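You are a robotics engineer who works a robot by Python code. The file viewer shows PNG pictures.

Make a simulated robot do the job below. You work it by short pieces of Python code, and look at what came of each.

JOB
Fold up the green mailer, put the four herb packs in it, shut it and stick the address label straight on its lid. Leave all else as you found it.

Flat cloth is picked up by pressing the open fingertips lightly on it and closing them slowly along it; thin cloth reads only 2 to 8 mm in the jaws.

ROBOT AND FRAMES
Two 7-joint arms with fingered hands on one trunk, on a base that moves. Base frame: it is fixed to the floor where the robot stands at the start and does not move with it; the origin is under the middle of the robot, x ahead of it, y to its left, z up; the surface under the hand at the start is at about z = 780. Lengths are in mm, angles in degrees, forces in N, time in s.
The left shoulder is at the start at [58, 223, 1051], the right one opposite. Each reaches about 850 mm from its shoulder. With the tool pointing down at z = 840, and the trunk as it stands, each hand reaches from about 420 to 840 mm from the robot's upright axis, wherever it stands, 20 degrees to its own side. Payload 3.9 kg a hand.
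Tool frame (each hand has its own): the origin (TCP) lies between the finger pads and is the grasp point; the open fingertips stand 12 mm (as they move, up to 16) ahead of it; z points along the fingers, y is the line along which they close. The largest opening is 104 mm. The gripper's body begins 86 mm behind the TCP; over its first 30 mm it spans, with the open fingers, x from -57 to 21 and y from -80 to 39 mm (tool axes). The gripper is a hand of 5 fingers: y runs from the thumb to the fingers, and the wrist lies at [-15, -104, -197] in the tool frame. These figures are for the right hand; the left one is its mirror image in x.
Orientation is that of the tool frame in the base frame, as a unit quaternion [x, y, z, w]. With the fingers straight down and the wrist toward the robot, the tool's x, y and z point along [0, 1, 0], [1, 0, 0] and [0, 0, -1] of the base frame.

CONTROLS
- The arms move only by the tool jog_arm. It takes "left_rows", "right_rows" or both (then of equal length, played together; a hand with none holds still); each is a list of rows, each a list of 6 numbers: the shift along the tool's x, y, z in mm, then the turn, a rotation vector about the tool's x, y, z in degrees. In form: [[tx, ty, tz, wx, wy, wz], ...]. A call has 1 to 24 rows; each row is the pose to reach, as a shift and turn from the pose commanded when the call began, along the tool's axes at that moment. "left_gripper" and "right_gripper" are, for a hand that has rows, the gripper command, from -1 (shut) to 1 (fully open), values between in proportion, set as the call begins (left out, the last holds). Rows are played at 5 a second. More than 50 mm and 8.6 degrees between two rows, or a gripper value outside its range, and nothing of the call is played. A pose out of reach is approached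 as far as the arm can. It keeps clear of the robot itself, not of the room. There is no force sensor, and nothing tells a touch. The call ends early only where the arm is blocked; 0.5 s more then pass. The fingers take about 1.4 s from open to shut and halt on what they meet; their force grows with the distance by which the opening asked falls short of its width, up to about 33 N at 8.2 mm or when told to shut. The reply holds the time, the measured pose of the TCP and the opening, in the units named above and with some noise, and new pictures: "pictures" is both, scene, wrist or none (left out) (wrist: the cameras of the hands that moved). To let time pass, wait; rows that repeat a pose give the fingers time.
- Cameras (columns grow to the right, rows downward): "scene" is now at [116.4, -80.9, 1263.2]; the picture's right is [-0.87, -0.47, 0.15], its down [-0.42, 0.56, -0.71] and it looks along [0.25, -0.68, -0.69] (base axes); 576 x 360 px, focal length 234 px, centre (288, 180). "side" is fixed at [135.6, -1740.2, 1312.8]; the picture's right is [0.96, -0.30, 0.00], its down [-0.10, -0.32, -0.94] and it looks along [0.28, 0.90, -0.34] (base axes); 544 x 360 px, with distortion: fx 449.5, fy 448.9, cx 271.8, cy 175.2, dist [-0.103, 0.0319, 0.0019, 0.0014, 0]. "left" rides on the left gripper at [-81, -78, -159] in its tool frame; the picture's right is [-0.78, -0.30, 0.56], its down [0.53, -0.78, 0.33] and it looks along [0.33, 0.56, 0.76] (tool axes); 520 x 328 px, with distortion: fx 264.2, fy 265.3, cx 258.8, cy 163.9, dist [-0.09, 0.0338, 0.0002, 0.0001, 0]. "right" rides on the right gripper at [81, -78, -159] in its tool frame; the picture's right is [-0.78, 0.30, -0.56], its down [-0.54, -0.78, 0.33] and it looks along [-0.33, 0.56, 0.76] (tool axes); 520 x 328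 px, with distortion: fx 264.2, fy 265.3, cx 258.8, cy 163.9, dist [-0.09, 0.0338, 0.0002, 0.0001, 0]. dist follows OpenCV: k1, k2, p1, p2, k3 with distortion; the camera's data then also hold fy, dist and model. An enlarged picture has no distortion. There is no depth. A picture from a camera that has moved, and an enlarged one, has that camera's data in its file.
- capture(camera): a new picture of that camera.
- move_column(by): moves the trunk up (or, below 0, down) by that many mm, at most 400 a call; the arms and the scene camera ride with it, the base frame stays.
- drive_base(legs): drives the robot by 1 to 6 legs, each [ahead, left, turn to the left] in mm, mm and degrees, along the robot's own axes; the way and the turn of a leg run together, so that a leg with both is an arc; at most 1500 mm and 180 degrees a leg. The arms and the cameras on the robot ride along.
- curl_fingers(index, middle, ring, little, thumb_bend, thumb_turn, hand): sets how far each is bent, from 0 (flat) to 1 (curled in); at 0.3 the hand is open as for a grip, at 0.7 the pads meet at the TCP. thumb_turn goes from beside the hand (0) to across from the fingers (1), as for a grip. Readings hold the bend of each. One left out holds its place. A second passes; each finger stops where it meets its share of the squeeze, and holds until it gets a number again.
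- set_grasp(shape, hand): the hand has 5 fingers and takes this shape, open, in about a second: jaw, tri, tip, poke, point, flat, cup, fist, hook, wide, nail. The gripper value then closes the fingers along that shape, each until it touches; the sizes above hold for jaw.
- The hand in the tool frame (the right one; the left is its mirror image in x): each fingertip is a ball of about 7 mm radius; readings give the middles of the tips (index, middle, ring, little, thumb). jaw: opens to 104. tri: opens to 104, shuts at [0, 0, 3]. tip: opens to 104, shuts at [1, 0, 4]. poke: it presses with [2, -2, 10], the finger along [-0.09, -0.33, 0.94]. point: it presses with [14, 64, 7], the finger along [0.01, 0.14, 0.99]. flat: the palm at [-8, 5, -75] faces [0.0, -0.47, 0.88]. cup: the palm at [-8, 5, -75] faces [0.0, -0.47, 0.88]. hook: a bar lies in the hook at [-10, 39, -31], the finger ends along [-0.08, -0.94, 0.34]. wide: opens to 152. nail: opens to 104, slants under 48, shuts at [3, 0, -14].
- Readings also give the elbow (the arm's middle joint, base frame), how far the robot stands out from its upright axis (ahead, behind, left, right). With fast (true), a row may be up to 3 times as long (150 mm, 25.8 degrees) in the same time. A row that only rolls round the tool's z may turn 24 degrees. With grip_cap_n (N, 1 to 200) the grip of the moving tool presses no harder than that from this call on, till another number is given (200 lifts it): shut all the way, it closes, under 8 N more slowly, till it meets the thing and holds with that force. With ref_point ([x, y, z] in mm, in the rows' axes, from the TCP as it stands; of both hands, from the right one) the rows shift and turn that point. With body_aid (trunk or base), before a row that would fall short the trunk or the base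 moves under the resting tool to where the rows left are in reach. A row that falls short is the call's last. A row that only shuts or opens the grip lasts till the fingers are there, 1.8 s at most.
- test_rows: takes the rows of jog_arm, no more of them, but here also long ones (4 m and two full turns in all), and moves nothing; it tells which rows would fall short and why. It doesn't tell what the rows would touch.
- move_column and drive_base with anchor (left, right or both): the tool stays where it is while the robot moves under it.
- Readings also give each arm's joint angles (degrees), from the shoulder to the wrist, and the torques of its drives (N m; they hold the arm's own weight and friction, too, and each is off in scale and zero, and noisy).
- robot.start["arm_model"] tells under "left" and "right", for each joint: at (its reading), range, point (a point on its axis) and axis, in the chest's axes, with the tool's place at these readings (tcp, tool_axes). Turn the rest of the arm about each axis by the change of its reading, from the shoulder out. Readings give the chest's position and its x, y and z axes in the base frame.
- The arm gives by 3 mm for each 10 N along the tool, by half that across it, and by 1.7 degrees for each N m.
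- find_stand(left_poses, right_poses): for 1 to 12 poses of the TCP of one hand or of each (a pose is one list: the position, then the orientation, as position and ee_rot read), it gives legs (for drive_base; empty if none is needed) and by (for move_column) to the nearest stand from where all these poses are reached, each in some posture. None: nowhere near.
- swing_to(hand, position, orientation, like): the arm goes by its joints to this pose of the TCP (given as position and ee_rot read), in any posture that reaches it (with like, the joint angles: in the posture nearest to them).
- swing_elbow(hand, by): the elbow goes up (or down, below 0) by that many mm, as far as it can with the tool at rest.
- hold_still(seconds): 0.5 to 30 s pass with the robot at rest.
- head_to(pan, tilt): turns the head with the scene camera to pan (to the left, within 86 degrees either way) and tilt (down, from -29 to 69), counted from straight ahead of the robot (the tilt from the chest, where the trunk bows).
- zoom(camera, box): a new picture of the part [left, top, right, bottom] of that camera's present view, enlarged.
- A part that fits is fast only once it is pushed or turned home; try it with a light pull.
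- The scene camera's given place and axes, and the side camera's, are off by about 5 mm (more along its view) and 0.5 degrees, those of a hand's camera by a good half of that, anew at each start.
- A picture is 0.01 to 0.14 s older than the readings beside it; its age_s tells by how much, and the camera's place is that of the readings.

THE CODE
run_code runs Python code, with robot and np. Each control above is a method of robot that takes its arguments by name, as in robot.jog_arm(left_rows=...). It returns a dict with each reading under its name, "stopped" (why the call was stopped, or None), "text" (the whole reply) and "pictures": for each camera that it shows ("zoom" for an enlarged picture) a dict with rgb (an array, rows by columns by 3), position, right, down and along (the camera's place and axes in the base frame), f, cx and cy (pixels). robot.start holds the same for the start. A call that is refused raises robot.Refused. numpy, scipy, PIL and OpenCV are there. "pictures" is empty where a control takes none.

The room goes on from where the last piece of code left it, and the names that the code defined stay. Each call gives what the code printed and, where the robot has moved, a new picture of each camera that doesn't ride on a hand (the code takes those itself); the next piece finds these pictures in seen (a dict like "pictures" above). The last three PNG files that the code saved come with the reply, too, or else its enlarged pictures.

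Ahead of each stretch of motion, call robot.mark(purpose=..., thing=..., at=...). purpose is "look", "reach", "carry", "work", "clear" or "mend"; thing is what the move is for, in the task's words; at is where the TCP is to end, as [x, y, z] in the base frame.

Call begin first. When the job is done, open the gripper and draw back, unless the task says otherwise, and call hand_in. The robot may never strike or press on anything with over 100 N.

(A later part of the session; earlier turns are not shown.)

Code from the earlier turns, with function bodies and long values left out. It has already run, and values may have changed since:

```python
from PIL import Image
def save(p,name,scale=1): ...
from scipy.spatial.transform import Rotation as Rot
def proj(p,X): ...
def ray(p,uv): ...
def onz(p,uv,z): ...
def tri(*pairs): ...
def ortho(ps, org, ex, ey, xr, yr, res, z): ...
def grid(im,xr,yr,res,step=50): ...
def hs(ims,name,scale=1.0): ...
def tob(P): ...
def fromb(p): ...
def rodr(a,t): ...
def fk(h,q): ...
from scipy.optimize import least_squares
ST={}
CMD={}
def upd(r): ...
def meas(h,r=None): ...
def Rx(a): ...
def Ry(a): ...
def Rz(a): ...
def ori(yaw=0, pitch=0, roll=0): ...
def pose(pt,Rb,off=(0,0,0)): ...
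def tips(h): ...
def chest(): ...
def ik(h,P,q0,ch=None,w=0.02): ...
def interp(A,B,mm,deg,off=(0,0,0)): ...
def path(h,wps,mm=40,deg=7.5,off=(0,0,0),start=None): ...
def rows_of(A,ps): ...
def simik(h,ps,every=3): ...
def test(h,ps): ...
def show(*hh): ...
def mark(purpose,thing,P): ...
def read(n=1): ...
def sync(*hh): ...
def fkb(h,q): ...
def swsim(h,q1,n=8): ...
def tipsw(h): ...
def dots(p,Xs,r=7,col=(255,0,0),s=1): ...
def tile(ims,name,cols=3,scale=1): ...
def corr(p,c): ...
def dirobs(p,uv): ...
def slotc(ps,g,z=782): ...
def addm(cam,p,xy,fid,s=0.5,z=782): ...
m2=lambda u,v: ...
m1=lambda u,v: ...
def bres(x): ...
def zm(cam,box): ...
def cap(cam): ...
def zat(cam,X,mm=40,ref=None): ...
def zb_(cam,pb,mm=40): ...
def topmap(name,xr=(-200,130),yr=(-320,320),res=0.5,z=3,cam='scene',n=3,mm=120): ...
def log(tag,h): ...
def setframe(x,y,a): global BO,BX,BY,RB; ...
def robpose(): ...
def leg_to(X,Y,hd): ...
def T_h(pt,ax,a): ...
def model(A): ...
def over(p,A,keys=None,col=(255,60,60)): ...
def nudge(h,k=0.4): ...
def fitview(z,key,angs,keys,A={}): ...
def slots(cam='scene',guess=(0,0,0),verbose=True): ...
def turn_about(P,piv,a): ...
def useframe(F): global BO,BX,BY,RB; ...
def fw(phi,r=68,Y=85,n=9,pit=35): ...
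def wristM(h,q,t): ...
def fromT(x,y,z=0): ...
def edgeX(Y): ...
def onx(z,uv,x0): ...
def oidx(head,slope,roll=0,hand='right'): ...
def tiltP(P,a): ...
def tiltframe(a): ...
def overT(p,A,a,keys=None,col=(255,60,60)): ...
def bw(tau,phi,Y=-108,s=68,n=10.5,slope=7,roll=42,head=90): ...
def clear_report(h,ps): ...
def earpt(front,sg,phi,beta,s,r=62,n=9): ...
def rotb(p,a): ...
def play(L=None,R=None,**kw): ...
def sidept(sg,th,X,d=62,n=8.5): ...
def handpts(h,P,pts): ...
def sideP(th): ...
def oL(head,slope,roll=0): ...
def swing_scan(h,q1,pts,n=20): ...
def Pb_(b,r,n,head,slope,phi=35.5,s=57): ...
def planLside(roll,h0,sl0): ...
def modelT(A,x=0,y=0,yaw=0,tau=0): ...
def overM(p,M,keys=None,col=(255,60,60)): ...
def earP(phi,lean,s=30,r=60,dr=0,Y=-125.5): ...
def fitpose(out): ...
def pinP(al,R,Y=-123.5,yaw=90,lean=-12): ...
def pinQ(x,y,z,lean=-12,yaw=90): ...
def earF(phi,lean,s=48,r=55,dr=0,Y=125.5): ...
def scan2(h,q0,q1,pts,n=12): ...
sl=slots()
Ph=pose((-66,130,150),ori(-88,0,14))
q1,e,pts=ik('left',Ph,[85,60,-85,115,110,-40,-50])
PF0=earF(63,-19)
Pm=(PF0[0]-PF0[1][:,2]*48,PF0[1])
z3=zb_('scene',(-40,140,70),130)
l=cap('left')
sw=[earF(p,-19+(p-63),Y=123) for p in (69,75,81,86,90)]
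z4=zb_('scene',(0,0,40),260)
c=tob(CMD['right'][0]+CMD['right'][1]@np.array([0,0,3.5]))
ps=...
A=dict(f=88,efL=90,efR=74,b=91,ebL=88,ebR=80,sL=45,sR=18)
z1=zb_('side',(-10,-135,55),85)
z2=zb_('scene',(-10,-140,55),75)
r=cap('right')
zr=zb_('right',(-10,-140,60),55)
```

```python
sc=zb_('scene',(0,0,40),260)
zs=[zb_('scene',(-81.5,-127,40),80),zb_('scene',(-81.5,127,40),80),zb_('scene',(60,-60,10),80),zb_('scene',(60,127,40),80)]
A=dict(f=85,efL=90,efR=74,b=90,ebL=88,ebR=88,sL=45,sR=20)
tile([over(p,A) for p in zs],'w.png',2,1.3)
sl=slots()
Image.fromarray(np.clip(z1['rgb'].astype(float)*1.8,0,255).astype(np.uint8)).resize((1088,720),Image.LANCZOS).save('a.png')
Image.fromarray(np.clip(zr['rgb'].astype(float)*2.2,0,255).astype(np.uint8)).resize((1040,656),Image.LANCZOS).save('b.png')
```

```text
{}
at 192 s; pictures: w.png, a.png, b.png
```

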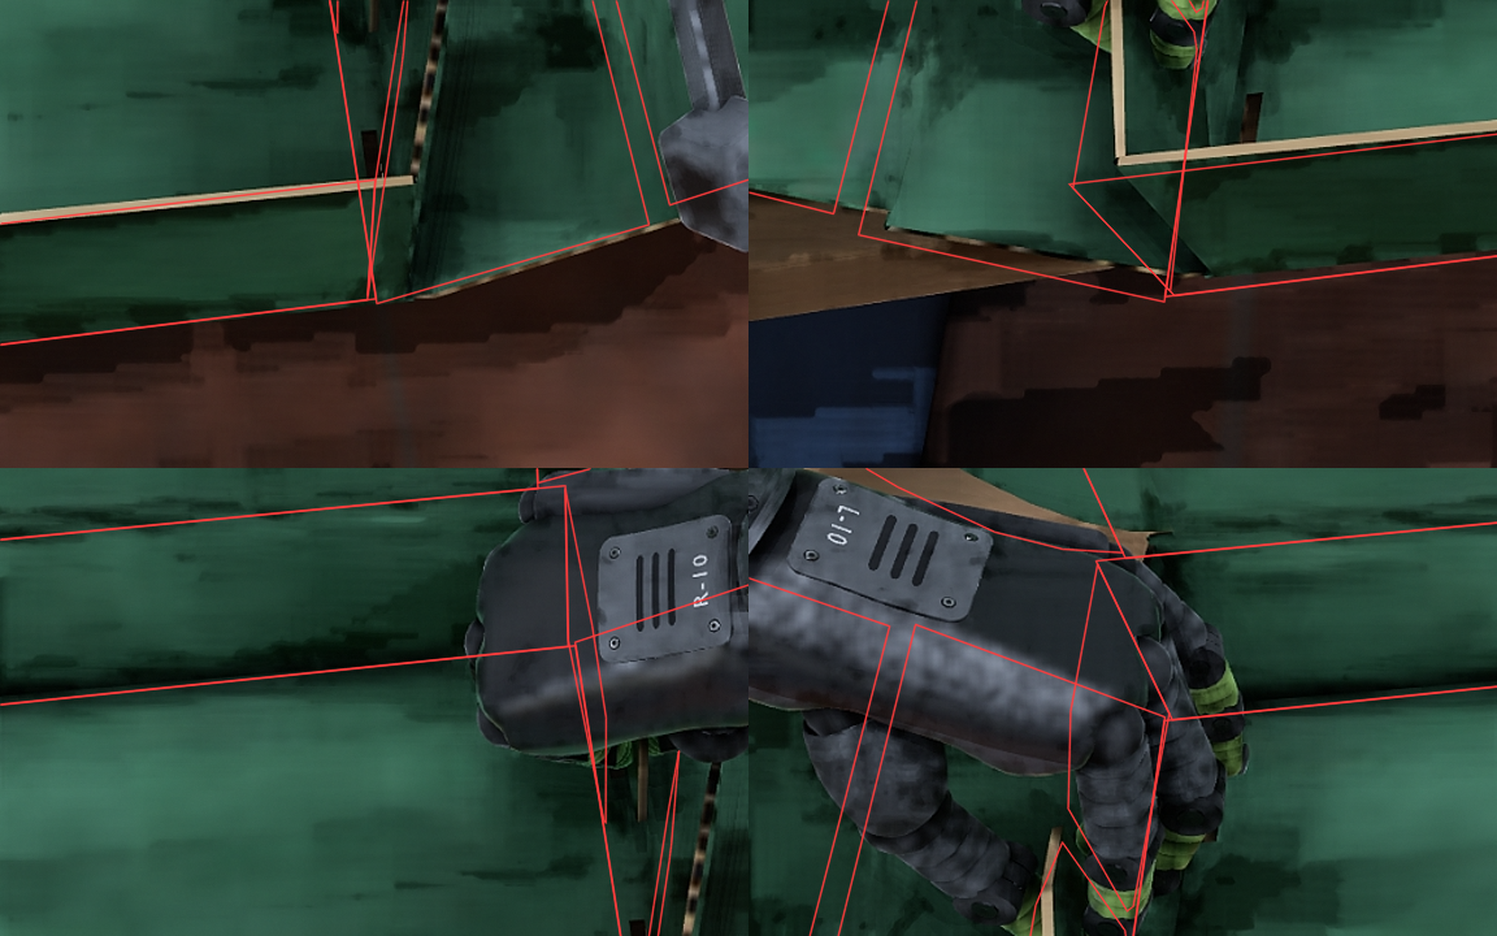

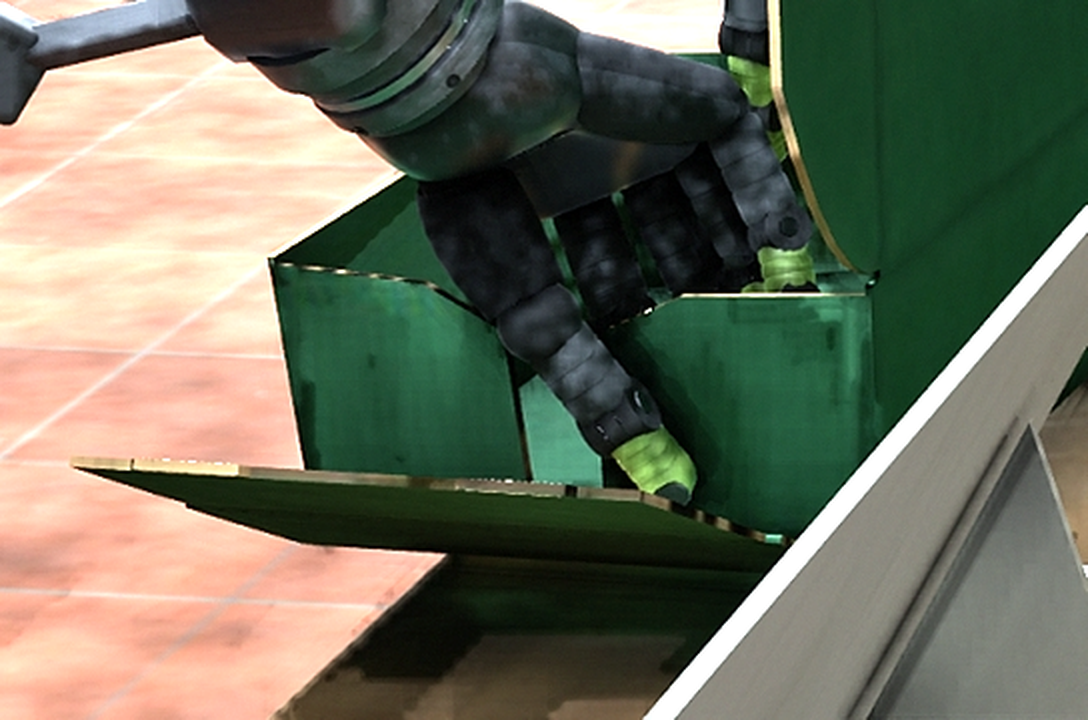

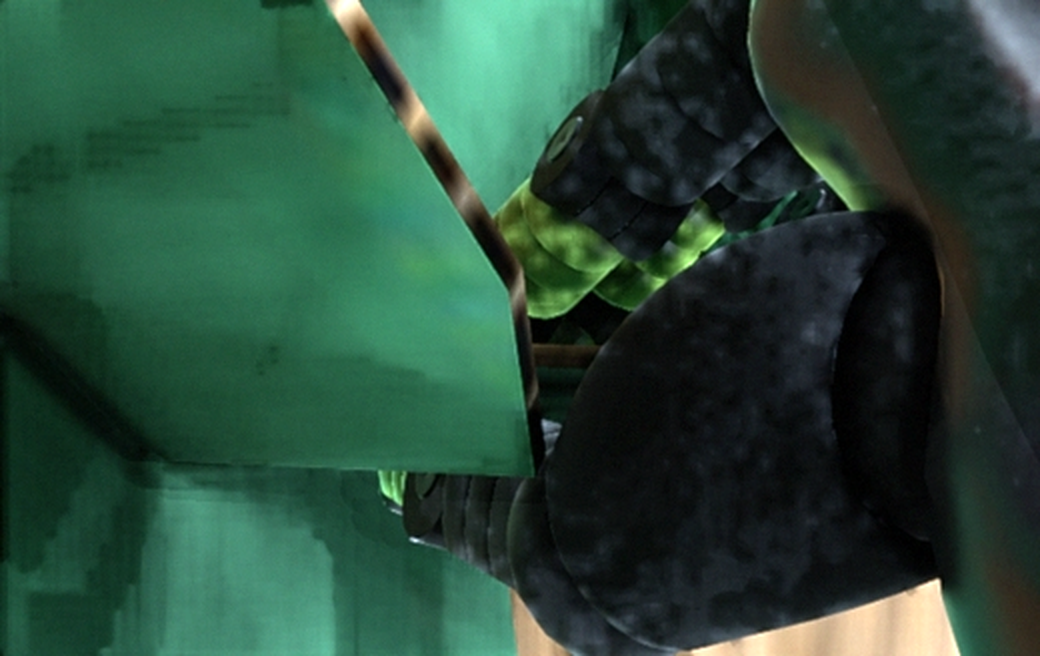

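```python
setframe(2,-9,-1.0)
c=tob(CMD['right'][0]+CMD['right'][1]@np.array([0,0,3.5])); print(c.round(1))
def pinR(x,y,z,lean,pitch=0,yaw=90): return pose((x,y,z),ori(yaw,pitch,lean),(0,0,3.5))
ps=[pinR(c[0]+1,c[1],c[2],-23,5,86),pinR(c[0]+1.5,c[1],c[2],-23,10,89),pinR(c[0]+1.5,c[1],c[2],-26,13,90),pinR(c[0]+1.5,c[1],c[2]+0.5,-30,13,90),pinR(c[0]+1.5,c[1],c[2]+1,-33,13,90)]
rr=test('right',ps)
play(R=ps); show()
A=dict(f=88,efL=84,efR=74,b=91,ebL=88,ebR=88,sL=45,sR=20)
z1=zb_('side',(-10,-130,55),85); z2=zb_('scene',(-30,-130,55),75); r=cap('right'); zr=zb_('right',(-20,-135,65),55)
br=lambda p,k=1.8:{**p,'rgb':np.clip(p['rgb'].astype(float)*k,0,255).astype(np.uint8)}
tile([over(br(z1),A,['f','efR','ebR']),over(br(z2,1.3),A,['f','efR','ebR']),br(r,1.4),br(zr,2.2)],'w.png',2,1.4)
```

```text
[  27.9 -124.4   25. ]
right every row is in reach
right fingertips at the last pose, as now bent (base frame): [[328.0, -102.0, 805.0], [340.0, -105.0, 813.0], [353.0, -110.0, 825.0], [357.0, -115.0, 843.0], [328.0, -115.0, 806.0]]
left tcp [-28.1 131.1  53.8] meas-cmd [ 2.2 -0.4  0.8] rot [-0.3  0.1  0.1] gap 2.2 q [ 77.  55. -87.  92. 117. -64. -59.] elbow [-232.  408.  304.]
   tips [[-35.5, 126.6, 50.7], [-16.6, 129.3, 50.5], [-0.6, 134.2, 51.1], [16.5, 106.7, 60.2], [-29.6, 140.7, 52.1]] bend [0.7, 0.72, 0.72, 0.58, 0.67, 1.0]
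right tcp [  24.5 -124.7   29.3] meas-cmd [-3.   0.5  0.4] rot [-0.2  0.6  0. ] gap 0.0 q [ 70.  44. -91. 101.  89. -21. -62.] elbow [-224. -507.  258.]
   tips [[21.1, -122.6, 22.4], [35.9, -122.0, 31.7], [48.5, -121.6, 43.9], [55.4, -122.9, 62.3], [27.7, -135.7, 25.4]] bend [0.71, 0.71, 0.71, 0.71, 0.67, 1.0]
at 194 s; pictures: scene, side, w.png
```

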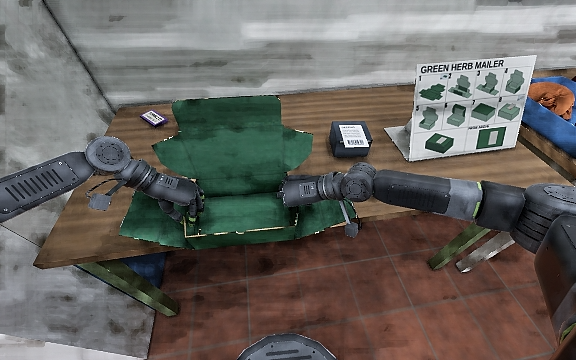

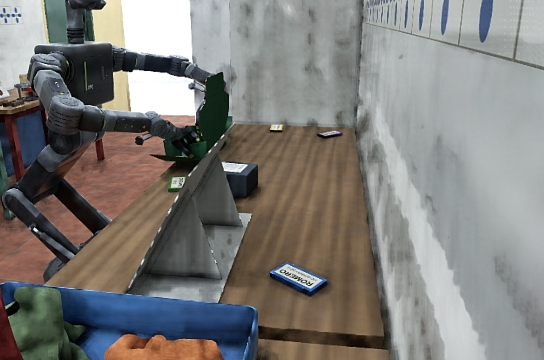

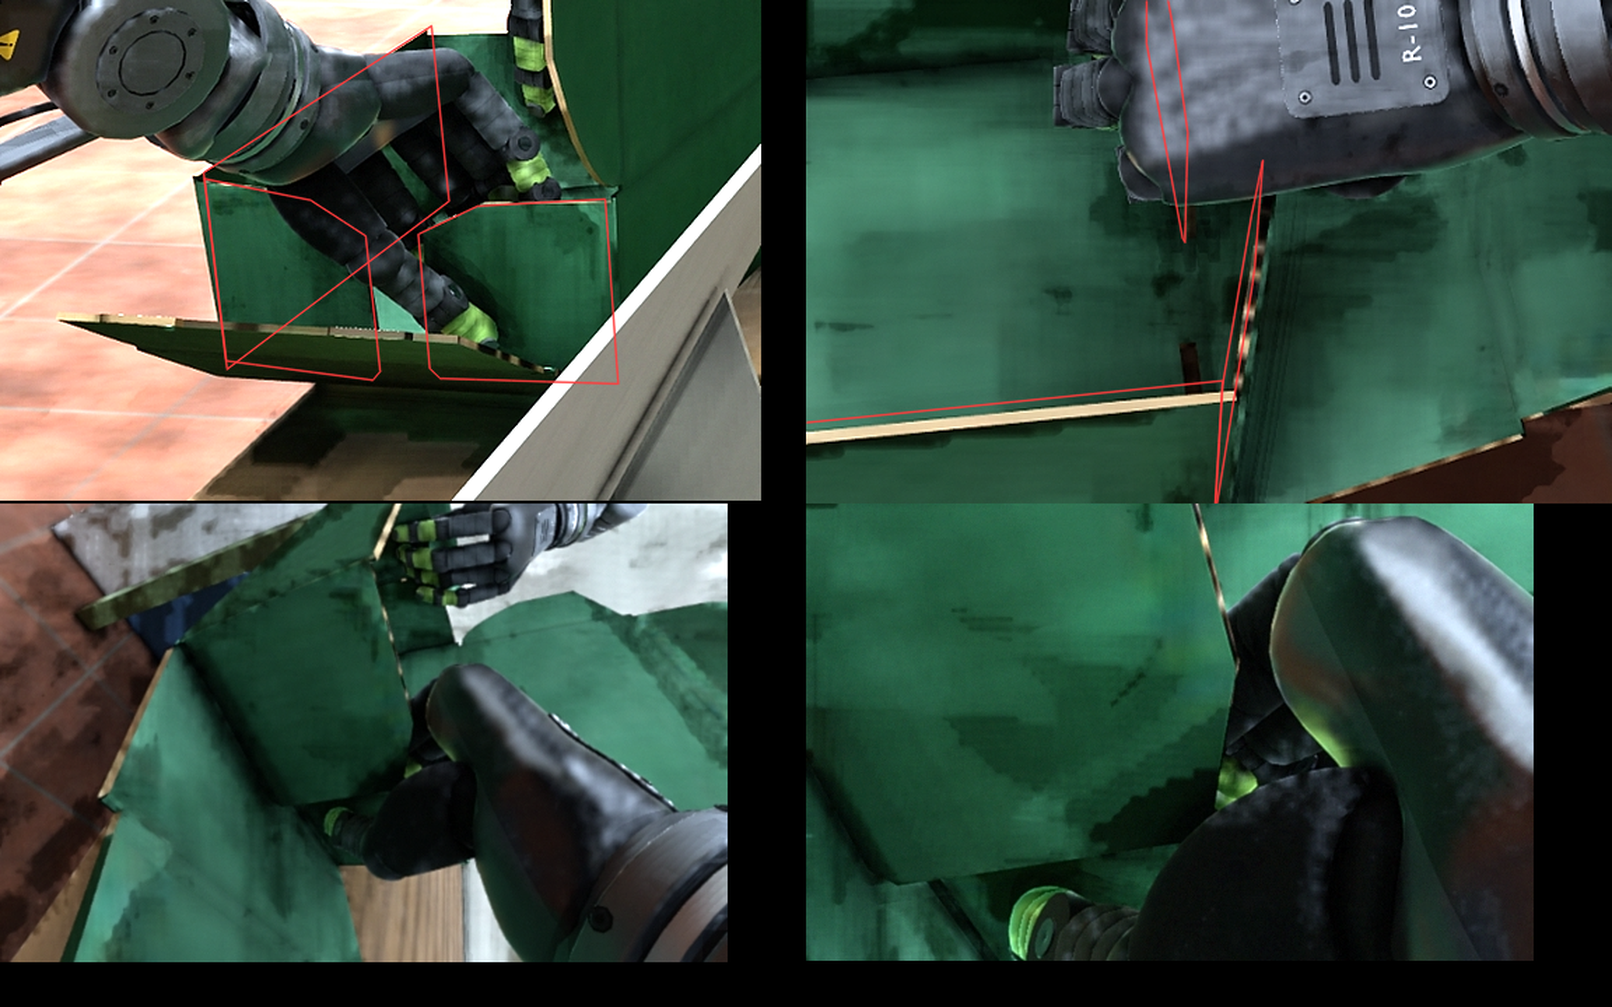

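```python
c=tob(CMD['right'][0]+CMD['right'][1]@np.array([0,0,3.5]))
ps=[pinR(c[0]+0.5,c[1]+1,c[2]-0.5,-35.5,11),pinR(c[0]+1,c[1]+2,c[2]-2,-37.5,9),pinR(c[0]+1,c[1]+2,c[2]-4,-39,8)]
play(R=ps,rg=-1,grip_cap_n=25); show()
A=dict(f=88,efL=84,efR=78,b=91,ebL=88,ebR=88,sL=45,sR=20)
z1=zb_('side',(-10,-130,55),85); z2=zb_('scene',(-30,-130,55),75); r=cap('right'); zr=zb_('right',(-25,-135,70),45)
tile([over(br(z1),A,['f','efR','ebR']),over(br(z2,1.3),A,['f','efR','ebR']),br(r,1.4),br(zr,2.2)],'w.png',2,1.4)
```

```text
left tcp [-28.3 131.2  53.9] meas-cmd [ 2.1 -0.3  0.9] rot [-0.3 -0.1  0.1] gap 2.0 q [ 77.  55. -87.  92. 117. -64. -59.] elbow [-232.  410.  304.]
   tips [[-35.7, 126.8, 50.8], [-16.8, 129.4, 50.6], [-0.8, 134.3, 51.3], [15.4, 107.8, 59.6], [-29.8, 140.9, 52.2]] bend [0.7, 0.72, 0.72, 0.59, 0.67, 1.0]
right tcp [  25.7 -121.9   29.3] meas-cmd [-2.5  1.   4.6] rot [0.2 0.5 0.3] gap 0.0 q [ 67.  44. -89. 105.  58. -22. -38.] elbow [-227. -507.  248.]
   tips [[23.7, -119.5, 22.8], [37.0, -119.5, 32.8], [47.8, -119.9, 46.2], [51.7, -120.3, 66.0], [28.7, -131.0, 25.1]] bend [0.71, 0.71, 0.71, 0.71, 0.68, 1.0]
at 195 s; pictures: scene, side, w.png
```

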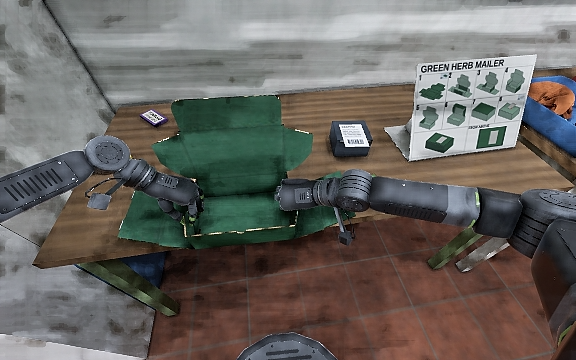

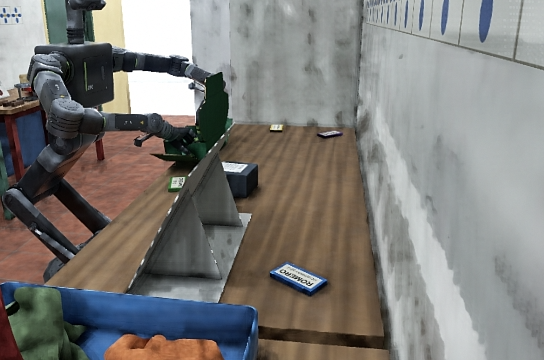

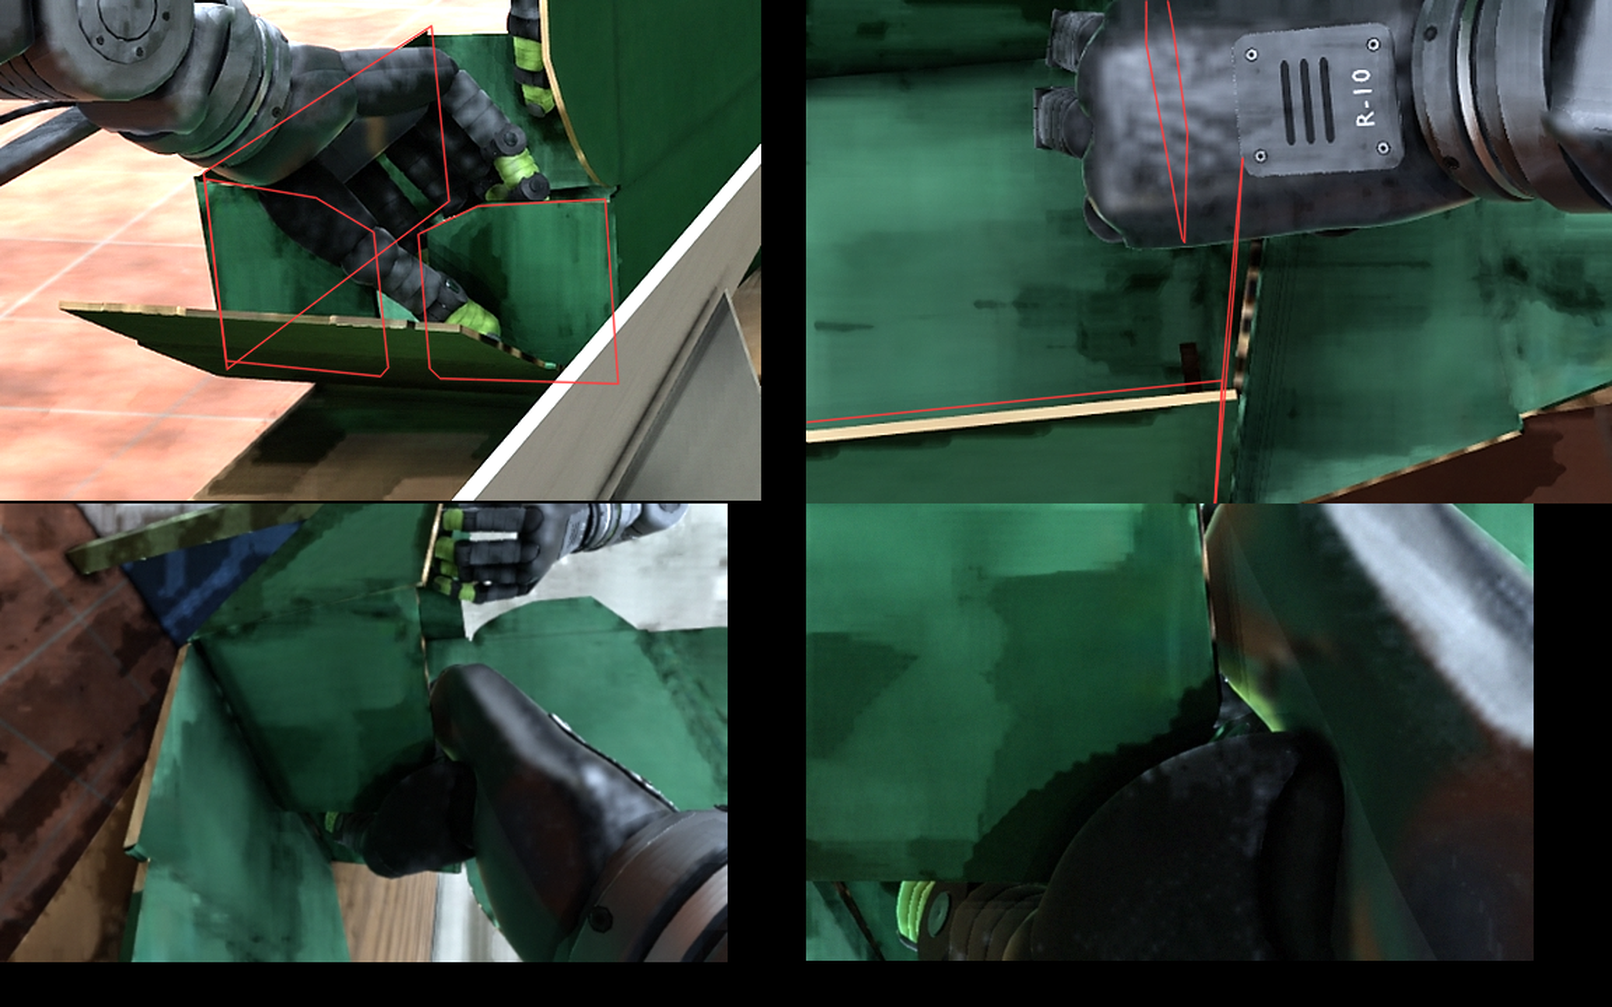

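```python
SP=72.; FO=np.array([0,SP/2,4.5]); TOf=np.array([0,-SP/2,4.5])
def wallpt(th,i,d,n=8.5):
    # (u inward, z) of a fingertip on the inner panel's exposed face
    def dr(a): return np.array([-np.cos(np.radians(a)),np.sin(np.radians(a))])
    P=np.array([0,1.5])+81.5*dr(th)+7*dr(th+i/2)+d*dr(th+i); return P+n*dr(th+i-90)
def rollP(sg,u,z,p,off=FO,X=-5): return pose((X,sg*(128-u),z),ori(-90*sg,p),off)
def roll_plan(sg,th0=45):
    A=[rollP(sg,*wallpt(th,i,d,n),p) for th,i,d,n,p in [(th0,0,56,21,22),(th0+6,3,46,13,32),(th0+15,9,43,9.5,39),(69,16,42,9,44),(78,24,42,8.5,48),(86,33,42,8.5,50),(90,46,42,8.5,50),(90,60,42,8,48),(90,74,42,8,45)]]
    B=[rollP(sg,-8.5,45,p,TOf) for p in (41,34,27,20,13,6,-1)]
    return A,B
PA,PB=roll_plan(1)
Lc=CMD['left']
go=path('left',[(Lc[0]+np.array([0,0,14.]),Lc[1]),pose((-22,140,110),ori(-90,0,-4)),pose((-12,205,152),ori(-90,0,0)),rollP(1,-132,152,4),rollP(1,-136,112,11)],mm=42)
for P in go[-3:]+PA+PB: print(handpts('left',P,[FO,TOf,(0,24,-70),(81,-78,-159),(-15,-104,-197)]).tolist())
simik('left',go+PA+PB,3); test('left',go+PA+PB)
```

```text
[[-5.0, 260.0, 152.0], [-5.0, 332.0, 147.0], [-5.0, 277.0, 225.0], [-86.0, 385.0, 307.0], [10.0, 414.0, 343.0]]
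[[-5.0, 262.0, 132.0], [-5.0, 333.0, 123.0], [-5.0, 284.0, 204.0], [-86.0, 396.0, 279.0], [10.0, 427.0, 314.0]]
[[-5.0, 264.0, 112.0], [-5.0, 335.0, 98.0], [-5.0, 290.0, 183.0], [-86.0, 407.0, 251.0], [10.0, 440.0, 283.0]]
[[-5.0, 245.0, 89.0], [-5.0, 312.0, 62.0], [-5.0, 284.0, 153.0], [-86.0, 412.0, 198.0], [10.0, 450.0, 223.0]]
[[-5.0, 221.0, 100.0], [-5.0, 282.0, 62.0], [-5.0, 271.0, 157.0], [-86.0, 404.0, 178.0], [10.0, 447.0, 197.0]]
[[-5.0, 196.0, 115.0], [-5.0, 252.0, 70.0], [-5.0, 252.0, 165.0], [-86.0, 388.0, 170.0], [10.0, 432.0, 184.0]]
[[-5.0, 171.0, 125.0], [-5.0, 223.0, 75.0], [-5.0, 232.0, 171.0], [-86.0, 367.0, 164.0], [10.0, 412.0, 173.0]]
[[-5.0, 145.0, 131.0], [-5.0, 193.0, 78.0], [-5.0, 208.0, 172.0], [-86.0, 342.0, 156.0], [10.0, 388.0, 162.0]]
[[-5.0, 119.0, 130.0], [-5.0, 166.0, 75.0], [-5.0, 184.0, 169.0], [-86.0, 318.0, 148.0], [10.0, 364.0, 153.0]]
[[-5.0, 101.0, 125.0], [-5.0, 147.0, 70.0], [-5.0, 166.0, 163.0], [-86.0, 299.0, 143.0], [10.0, 345.0, 147.0]]
[[-5.0, 92.0, 117.0], [-5.0, 140.0, 63.0], [-5.0, 156.0, 158.0], [-86.0, 290.0, 142.0], [10.0, 336.0, 148.0]]
[[-5.0, 86.0, 108.0], [-5.0, 137.0, 57.0], [-5.0, 147.0, 152.0], [-86.0, 282.0, 143.0], [10.0, 327.0, 151.0]]
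[[-5.0, 82.0, 92.0], [-5.0, 136.0, 45.0], [-5.0, 140.0, 141.0], [-86.0, 275.0, 141.0], [10.0, 320.0, 152.0]]
[[-5.0, 77.0, 85.0], [-5.0, 136.0, 45.0], [-5.0, 128.0, 140.0], [-86.0, 263.0, 157.0], [10.0, 306.0, 174.0]]
[[-5.0, 72.0, 78.0], [-5.0, 136.0, 45.0], [-5.0, 117.0, 139.0], [-86.0, 248.0, 172.0], [10.0, 289.0, 194.0]]
[[-5.0, 69.0, 70.0], [-5.0, 136.0, 45.0], [-5.0, 106.0, 136.0], [-86.0, 232.0, 184.0], [10.0, 269.0, 211.0]]
[[-5.0, 66.0, 61.0], [-5.0, 136.0, 45.0], [-5.0, 95.0, 131.0], [-86.0, 214.0, 195.0], [10.0, 248.0, 226.0]]
[[-5.0, 65.0, 53.0], [-5.0, 136.0, 45.0], [-5.0, 85.0, 125.0], [-86.0, 195.0, 203.0], [10.0, 225.0, 238.0]]
[[-5.0, 65.0, 44.0], [-5.0, 136.0, 45.0], [-5.0, 75.0, 118.0], [-86.0, 176.0, 209.0], [10.0, 201.0, 248.0]]
0 [ 79.  56. -87.  94. 116. -65. -57.] 0.0 elbow [-232.  413.  307.] wrist [ 10. 237. 260.]
3 [ 85.  62. -83.  95. 118. -71. -60.] 0.0 elbow [-254.  433.  332.] wrist [  5. 277. 328.]
6 [ 85.  68. -80.  85. 125. -80. -75.] 0.0 elbow [-286.  452.  339.] wrist [  8. 379. 345.]
9 [ 77.  68. -80.  73. 134. -81. -91.] 0.0 elbow [-290.  453.  321.] wrist [ 10. 440. 283.]
12 [  62.   62.  -74.   66.  159.  -82. -105.] 0.0 elbow [-279.  437.  274.] wrist [ 10. 432. 184.]
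15 [  53.   57.  -65.   73.  164.  -75. -105.] 0.0 elbow [-274.  421.  240.] wrist [ 10. 364. 153.]
18 [  55.   56.  -68.   77.  159.  -67. -103.] 0.0 elbow [-267.  415.  237.] wrist [ 10. 327. 151.]
21 [ 64.  57. -76.  85. 142. -58. -89.] 0.0 elbow [-255.  418.  264.] wrist [ 10. 289. 194.]
24 [ 77.  54. -87.  93. 118. -55. -65.] 0.0 elbow [-226.  406.  297.] wrist [ 10. 226. 238.]
25 [ 80.  52. -91.  94. 111. -56. -57.] 0.0 elbow [-214.  397.  306.] wrist [ 10. 201. 248.]
left every row is in reach
left fingertips at the last pose, as now bent (base frame): [[397.0, 113.0, 826.0], [414.0, 106.0, 828.0], [430.0, 102.0, 831.0], [431.0, 71.0, 841.0], [409.0, 122.0, 828.0]]
at 195 s; pictures: scene, side
```

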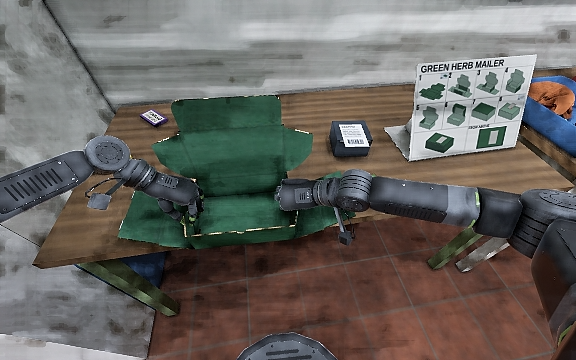

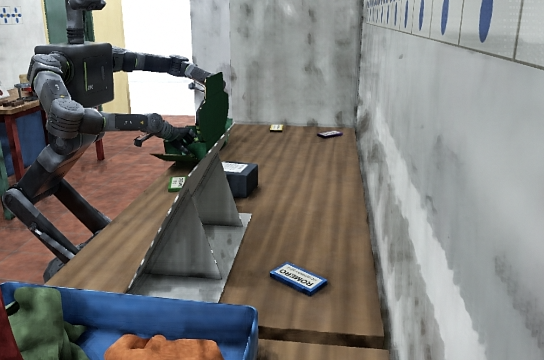

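```python
c=tob(CMD['right'][0]+CMD['right'][1]@np.array([0,0,3.5]))
play(R=[pinR(c[0],c[1],c[2]-0.5,-41.5,8)])
mark('reach','left inner wall of the mailer',PA[0])
gv=57/52-1
play(L=go[:-2],lg=gv); show(); print(ST['left_fingertips'])
A=dict(f=88,efL=85,efR=78,b=91,ebL=88,ebR=88,sL=45,sR=20)
z1=zb_('side',(-10,-130,55),85); z2=zb_('scene',(-30,-130,55),75); z3=zb_('scene',(-10,150,50),130); l=cap('left')
tile([over(br(z1),A,['f','efR','ebR']),over(br(z2,1.3),A,['f','efR','ebR']),over(br(z3,1.3),A),over(l,A)],'w.png',2,1.4)
```

```text
left tcp [ -4.3 298.1 154.6] meas-cmd [0.7 1.9 0.6] rot [-0.3  0.  -0.1] gap 56.1 q [ 83.  69. -79.  78. 127. -84. -82.] elbow [-290.  452.  342.]
   tips [[-10.4, 263.1, 152.9], [7.1, 263.4, 152.9], [21.6, 262.0, 157.1], [38.1, 258.0, 168.9], [-3.6, 333.7, 148.9]] bend [0.49, 0.48, 0.48, 0.46, 0.49, 1.0]
right tcp [  26.5 -122.5   28.1] meas-cmd [-1.6  0.4  4. ] rot [-0.1 -0.1  0.4] gap 0.0 q [ 64.  44. -87. 106.  52. -22. -36.] elbow [-236. -506.  241.]
   tips [[24.5, -119.8, 22.3], [36.3, -120.5, 31.4], [47.5, -122.3, 45.8], [51.3, -123.2, 66.0], [29.7, -131.6, 24.1]] bend [0.71, 0.71, 0.71, 0.72, 0.68, 1.0]
[[-6.0, 34.8, 4.3], [11.5, 34.4, 4.3], [26.0, 36.1, 0.2], [42.5, 41.0, -11.3], [0.6, -35.9, 3.0]]
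at 198 s; pictures: scene, side, w.png
```

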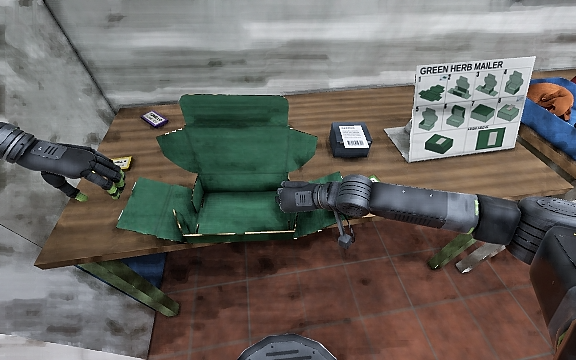

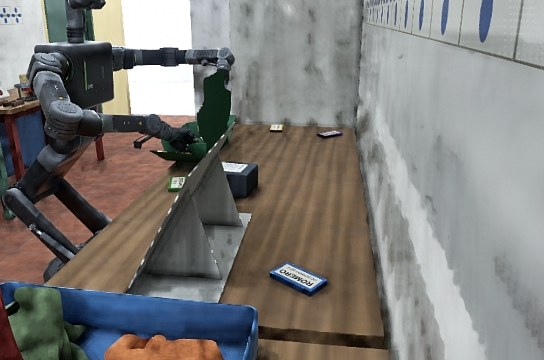

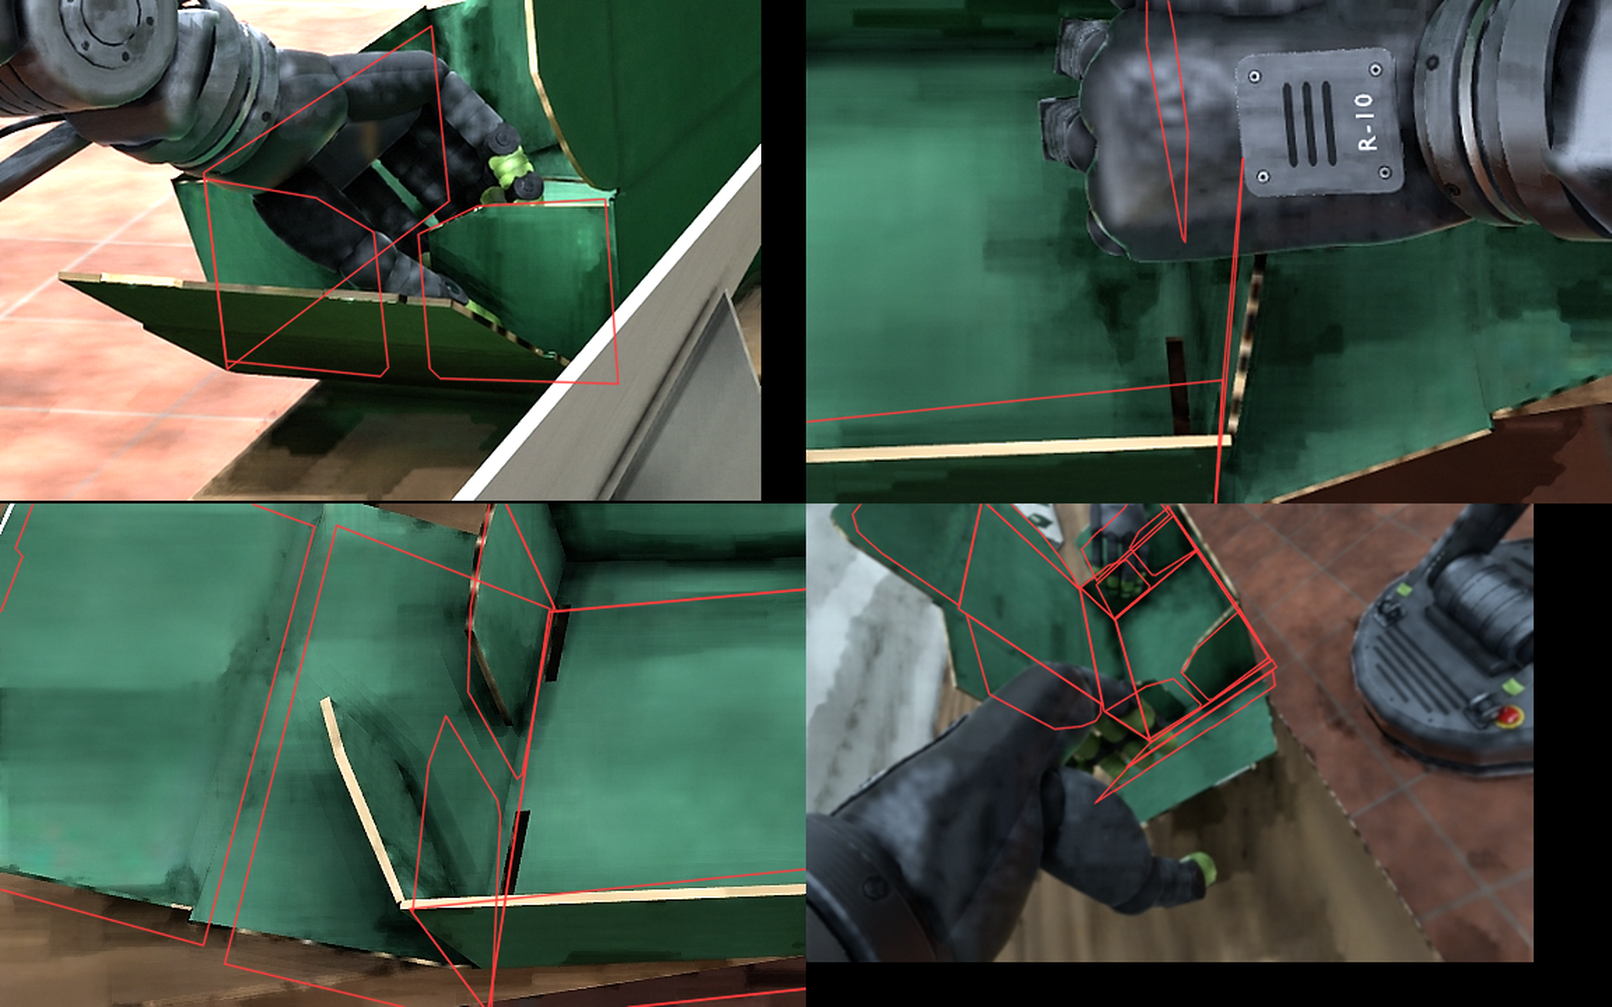

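```python
def edge_fit(views,A,free,x0=(0,0,0),verbose=True):
    # views: list of (picture,[(key,vertex index,uv)])
    def f(p):
        B={**A,**dict(zip(free,p[3:]))}; M=modelT(B,*p[:3],0); r=[]
        for pic,obs in views:
            for k,j,uv in obs:
                X=fromb(M[k][j]); d=(X-pic['position'])@pic['along']; r+=list((proj(pic,X)-np.array(uv))*d/pic['f'])
        return np.r_[r,0.02*(p[3:]-[A.get(k,0) for k in free])]
    s=least_squares(f,np.r_[x0,[A.get(k,0) for k in free]])
    B={**A,**dict(zip(free,s.x[3:].round(1)))}
    if verbose: print('pose',s.x[:3].round(1),{k:float(B[k]) for k in free},'res',s.fun[:-len(free) or None].round(1).tolist())
    return tuple(s.x[:3]),B
V1=zb_('scene',(-20,130,40),130); V2=zb_('scene',(-40,-120,40),130); V3=zb_('side',(-10,-130,55),100); V4=zb_('right',(-30,-135,60),60)
for n,v in (('a',V1),('b',V2)): Image.fromarray(br(v,1.4)['rgb']).resize((1152,720),Image.LANCZOS).save(n+'.png')
tile([br(V3),br(V4,2.2)],'w.png',2,1.5)
```

```text
at 198 s; pictures: a.png, b.png, w.png
```

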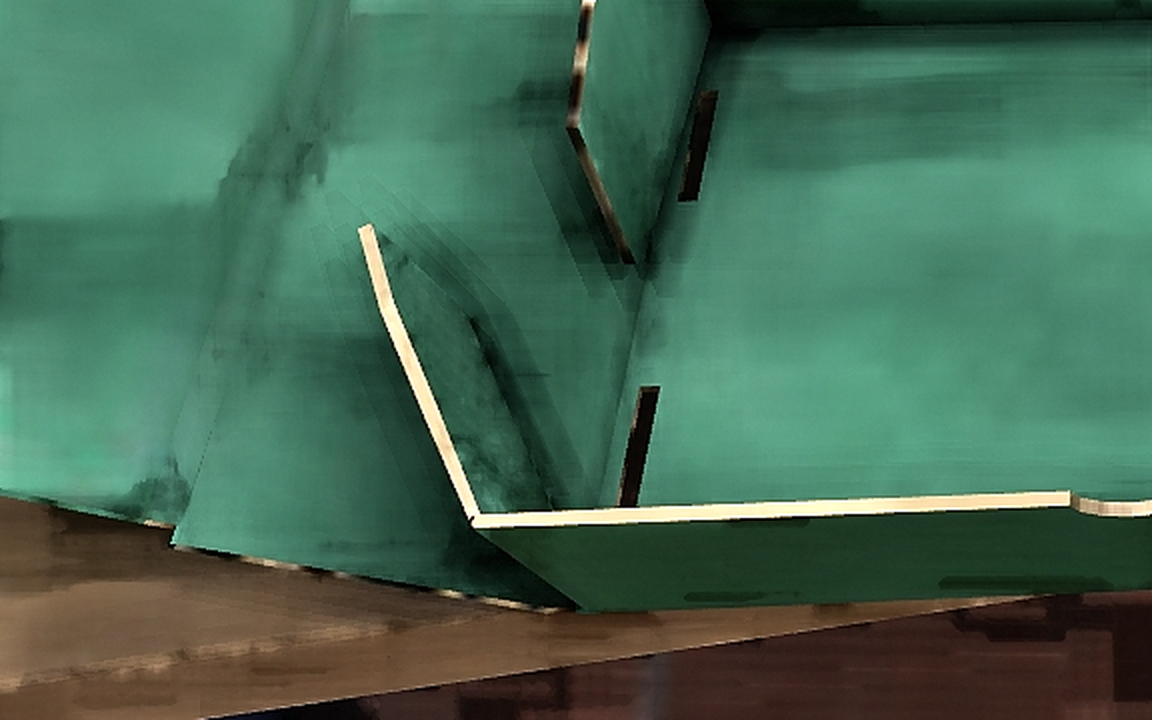

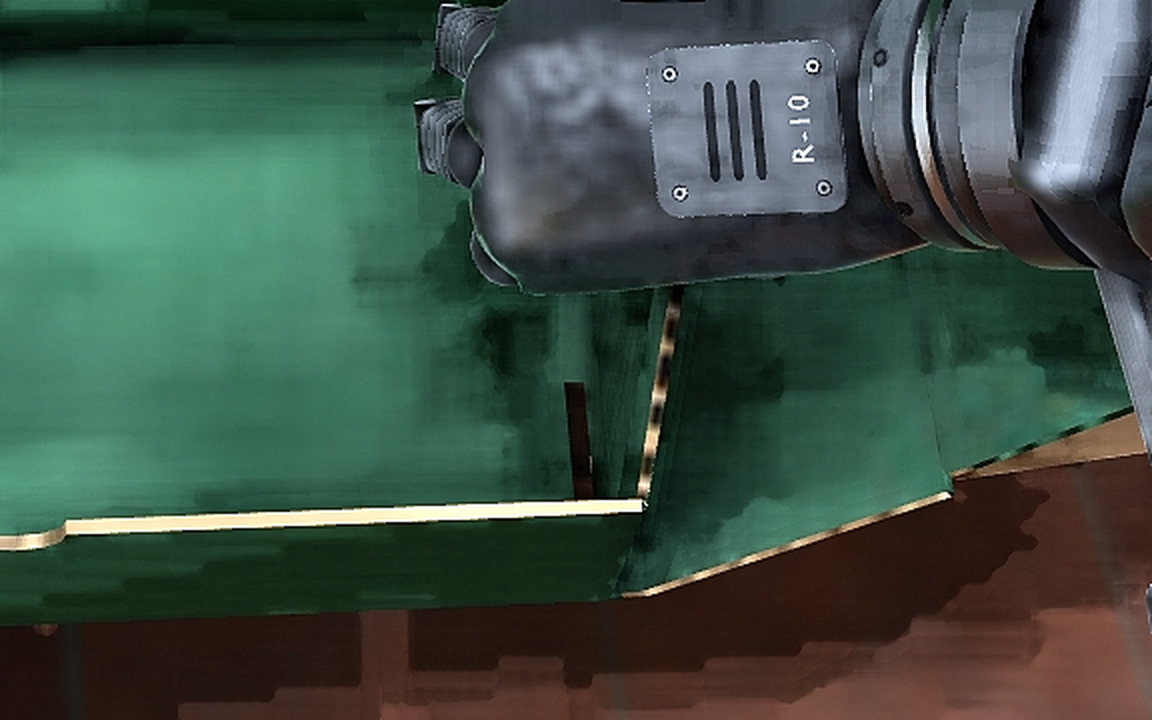

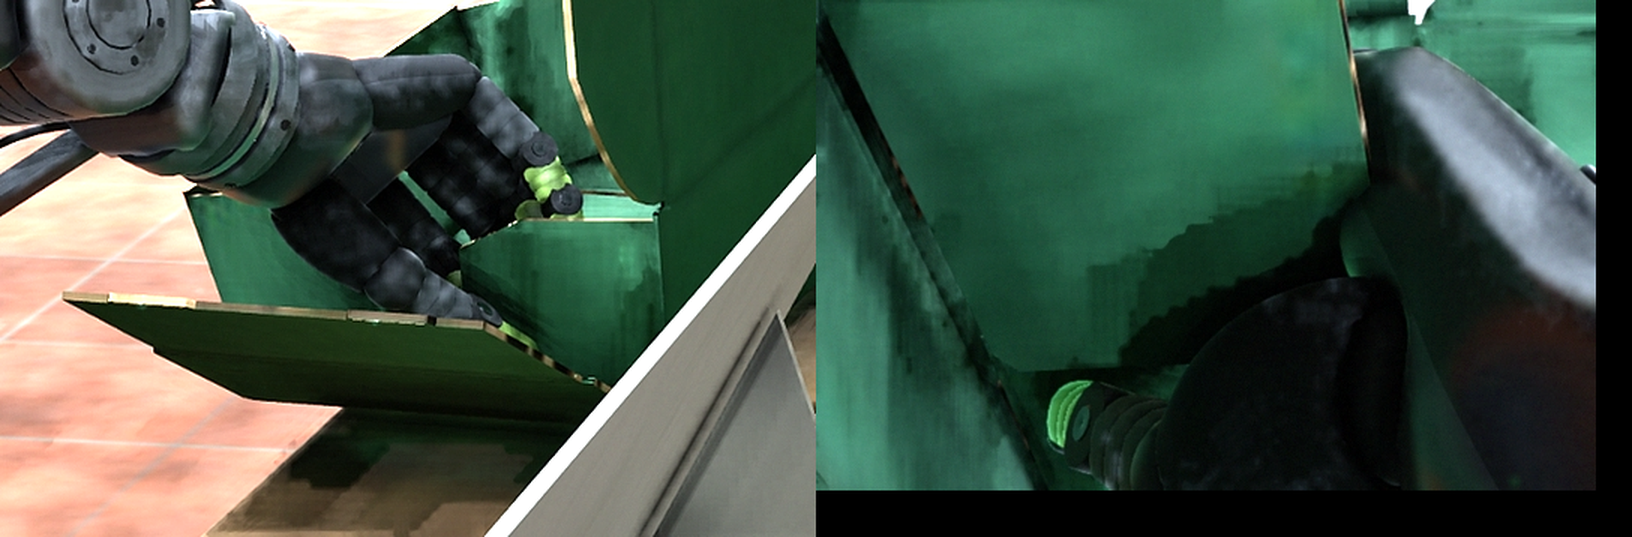

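```python
_model0=model
def model(A):
    M=_model0(A); M['slot']=np.array([(x,y,2.6) for y in(121.9,-121.9) for x in(59.8,43.3,26.8,-26.8,-43.3,-59.8)]); return M
h=lambda u,v:(u/2,v/2)
views=[(V1,[('f',2,h(476,521)),('f',3,h(583,606)),('efL',4,h(388,305)),('efL',3,h(366,228)),('ebL',3,h(573,127)),('ebL',2,h(628,260)),('sL',3,h(175,543)),('slot',1,h(699,146)),('slot',3,h(650,387))]),
       (V2,[('f',1,h(643,505)),('f',0,h(617,593)),('sR',3,h(948,495)),('slot',9,h(574,383))]),
       (V3,[('f',1,(187/1.5,195/1.5))])]
ps_,A=edge_fit(views,dict(f=80,efL=67,efR=76,b=91,ebL=88,ebR=88,sL=35,sR=24),['f','efL','b','ebL','sL','sR'])
```

```text
pose [12.3 -0.6 -3.7] {'f': 75.2, 'efL': 62.0, 'b': 89.0, 'ebL': 84.5, 'sL': 27.7, 'sR': 27.3} res [-2.5, 0.6, 4.1, -0.2, 0.4, 2.8, 1.7, 2.2, -1.5, -0.3, 1.5, 0.2, 4.2, 1.0, 4.3, 1.3, 3.0, 0.8, -6.8, -0.8, -4.6, -1.0, -1.1, 0.9, -1.4, -1.0, 1.3, -3.6]
at 198 s; pictures: none, as the robot has not moved
```

```python
def model6(A,p):
    R=Rz(p[5])@Ry(p[4])@Rx(p[3]); return {k:(R@v.T).T+np.array(p[:3]) for k,v in model(A).items()}
def fit6(views,A,free,p0=(0,0,0,0,0,0),verbose=True):
    def f(p):
        B={**A,**dict(zip(free,p[6:]))}; M=model6(B,p[:6]); r=[]
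        for pic,obs in views:
            for k,j,uv in obs:
                X=fromb(M[k][j]); d=(X-pic['position'])@pic['along']; r+=list((proj(pic,X)-np.array(uv))*d/pic['f'])
        return np.r_[r,0.02*(p[6:]-[A.get(k,0) for k in free]),0.02*p[2:5]]
    s=least_squares(f,np.r_[p0,[A.get(k,0) for k in free]])
    B={**A,**dict(zip(free,s.x[6:].round(1)))}
    if verbose: print('pose',s.x[:6].round(1),{k:float(B[k]) for k in free},'res',s.fun[:-len(free)-3].round(1).tolist())
    return s.x[:6],B
views[2]=(V3,[('f',1,(187/1.5,195/1.5)),('ebR',5,(657/1.5,221/1.5)),('ebR',4,(523/1.5,219/1.5)),('iR',11,(64/1.5,296/1.5)),('b',1,(662/1.5,207/1.5))])
p6,A=fit6(views,dict(f=80,efL=67,efR=76,b=91,ebL=88,ebR=88,sL=35,sR=24),['f','efL','b','ebL','ebR','sL','sR'])
M=model6(A,p6)
tile([overM(p,M) for p in (zb_('scene',(20,0,100),330),zb_('side',(20,-50,130),330),cap('left'),cap('right'))],'w.png',2,1.4)
```

```text
pose [ 8.8 -0.5  6.2  3.  -0.5 -2.1] {'f': 76.3, 'efL': 61.8, 'b': 89.3, 'ebL': 86.8, 'ebR': 91.2, 'sL': 30.4, 'sR': 32.7} res [-0.4, -0.1, 1.7, 0.7, 0.5, 1.3, 0.4, 0.6, -0.2, -1.3, 0.2, -0.6, 0.4, 0.2, -1.3, -0.6, -0.6, 0.4, 0.1, -1.5, -2.3, -0.6, -0.5, -1.5, -0.6, -0.8, -0.8, -0.6, -0.1, -0.8, 0.2, 0.3, -1.5, 0.2, -2.0, 2.8]
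at 198 s; pictures: w.png
```

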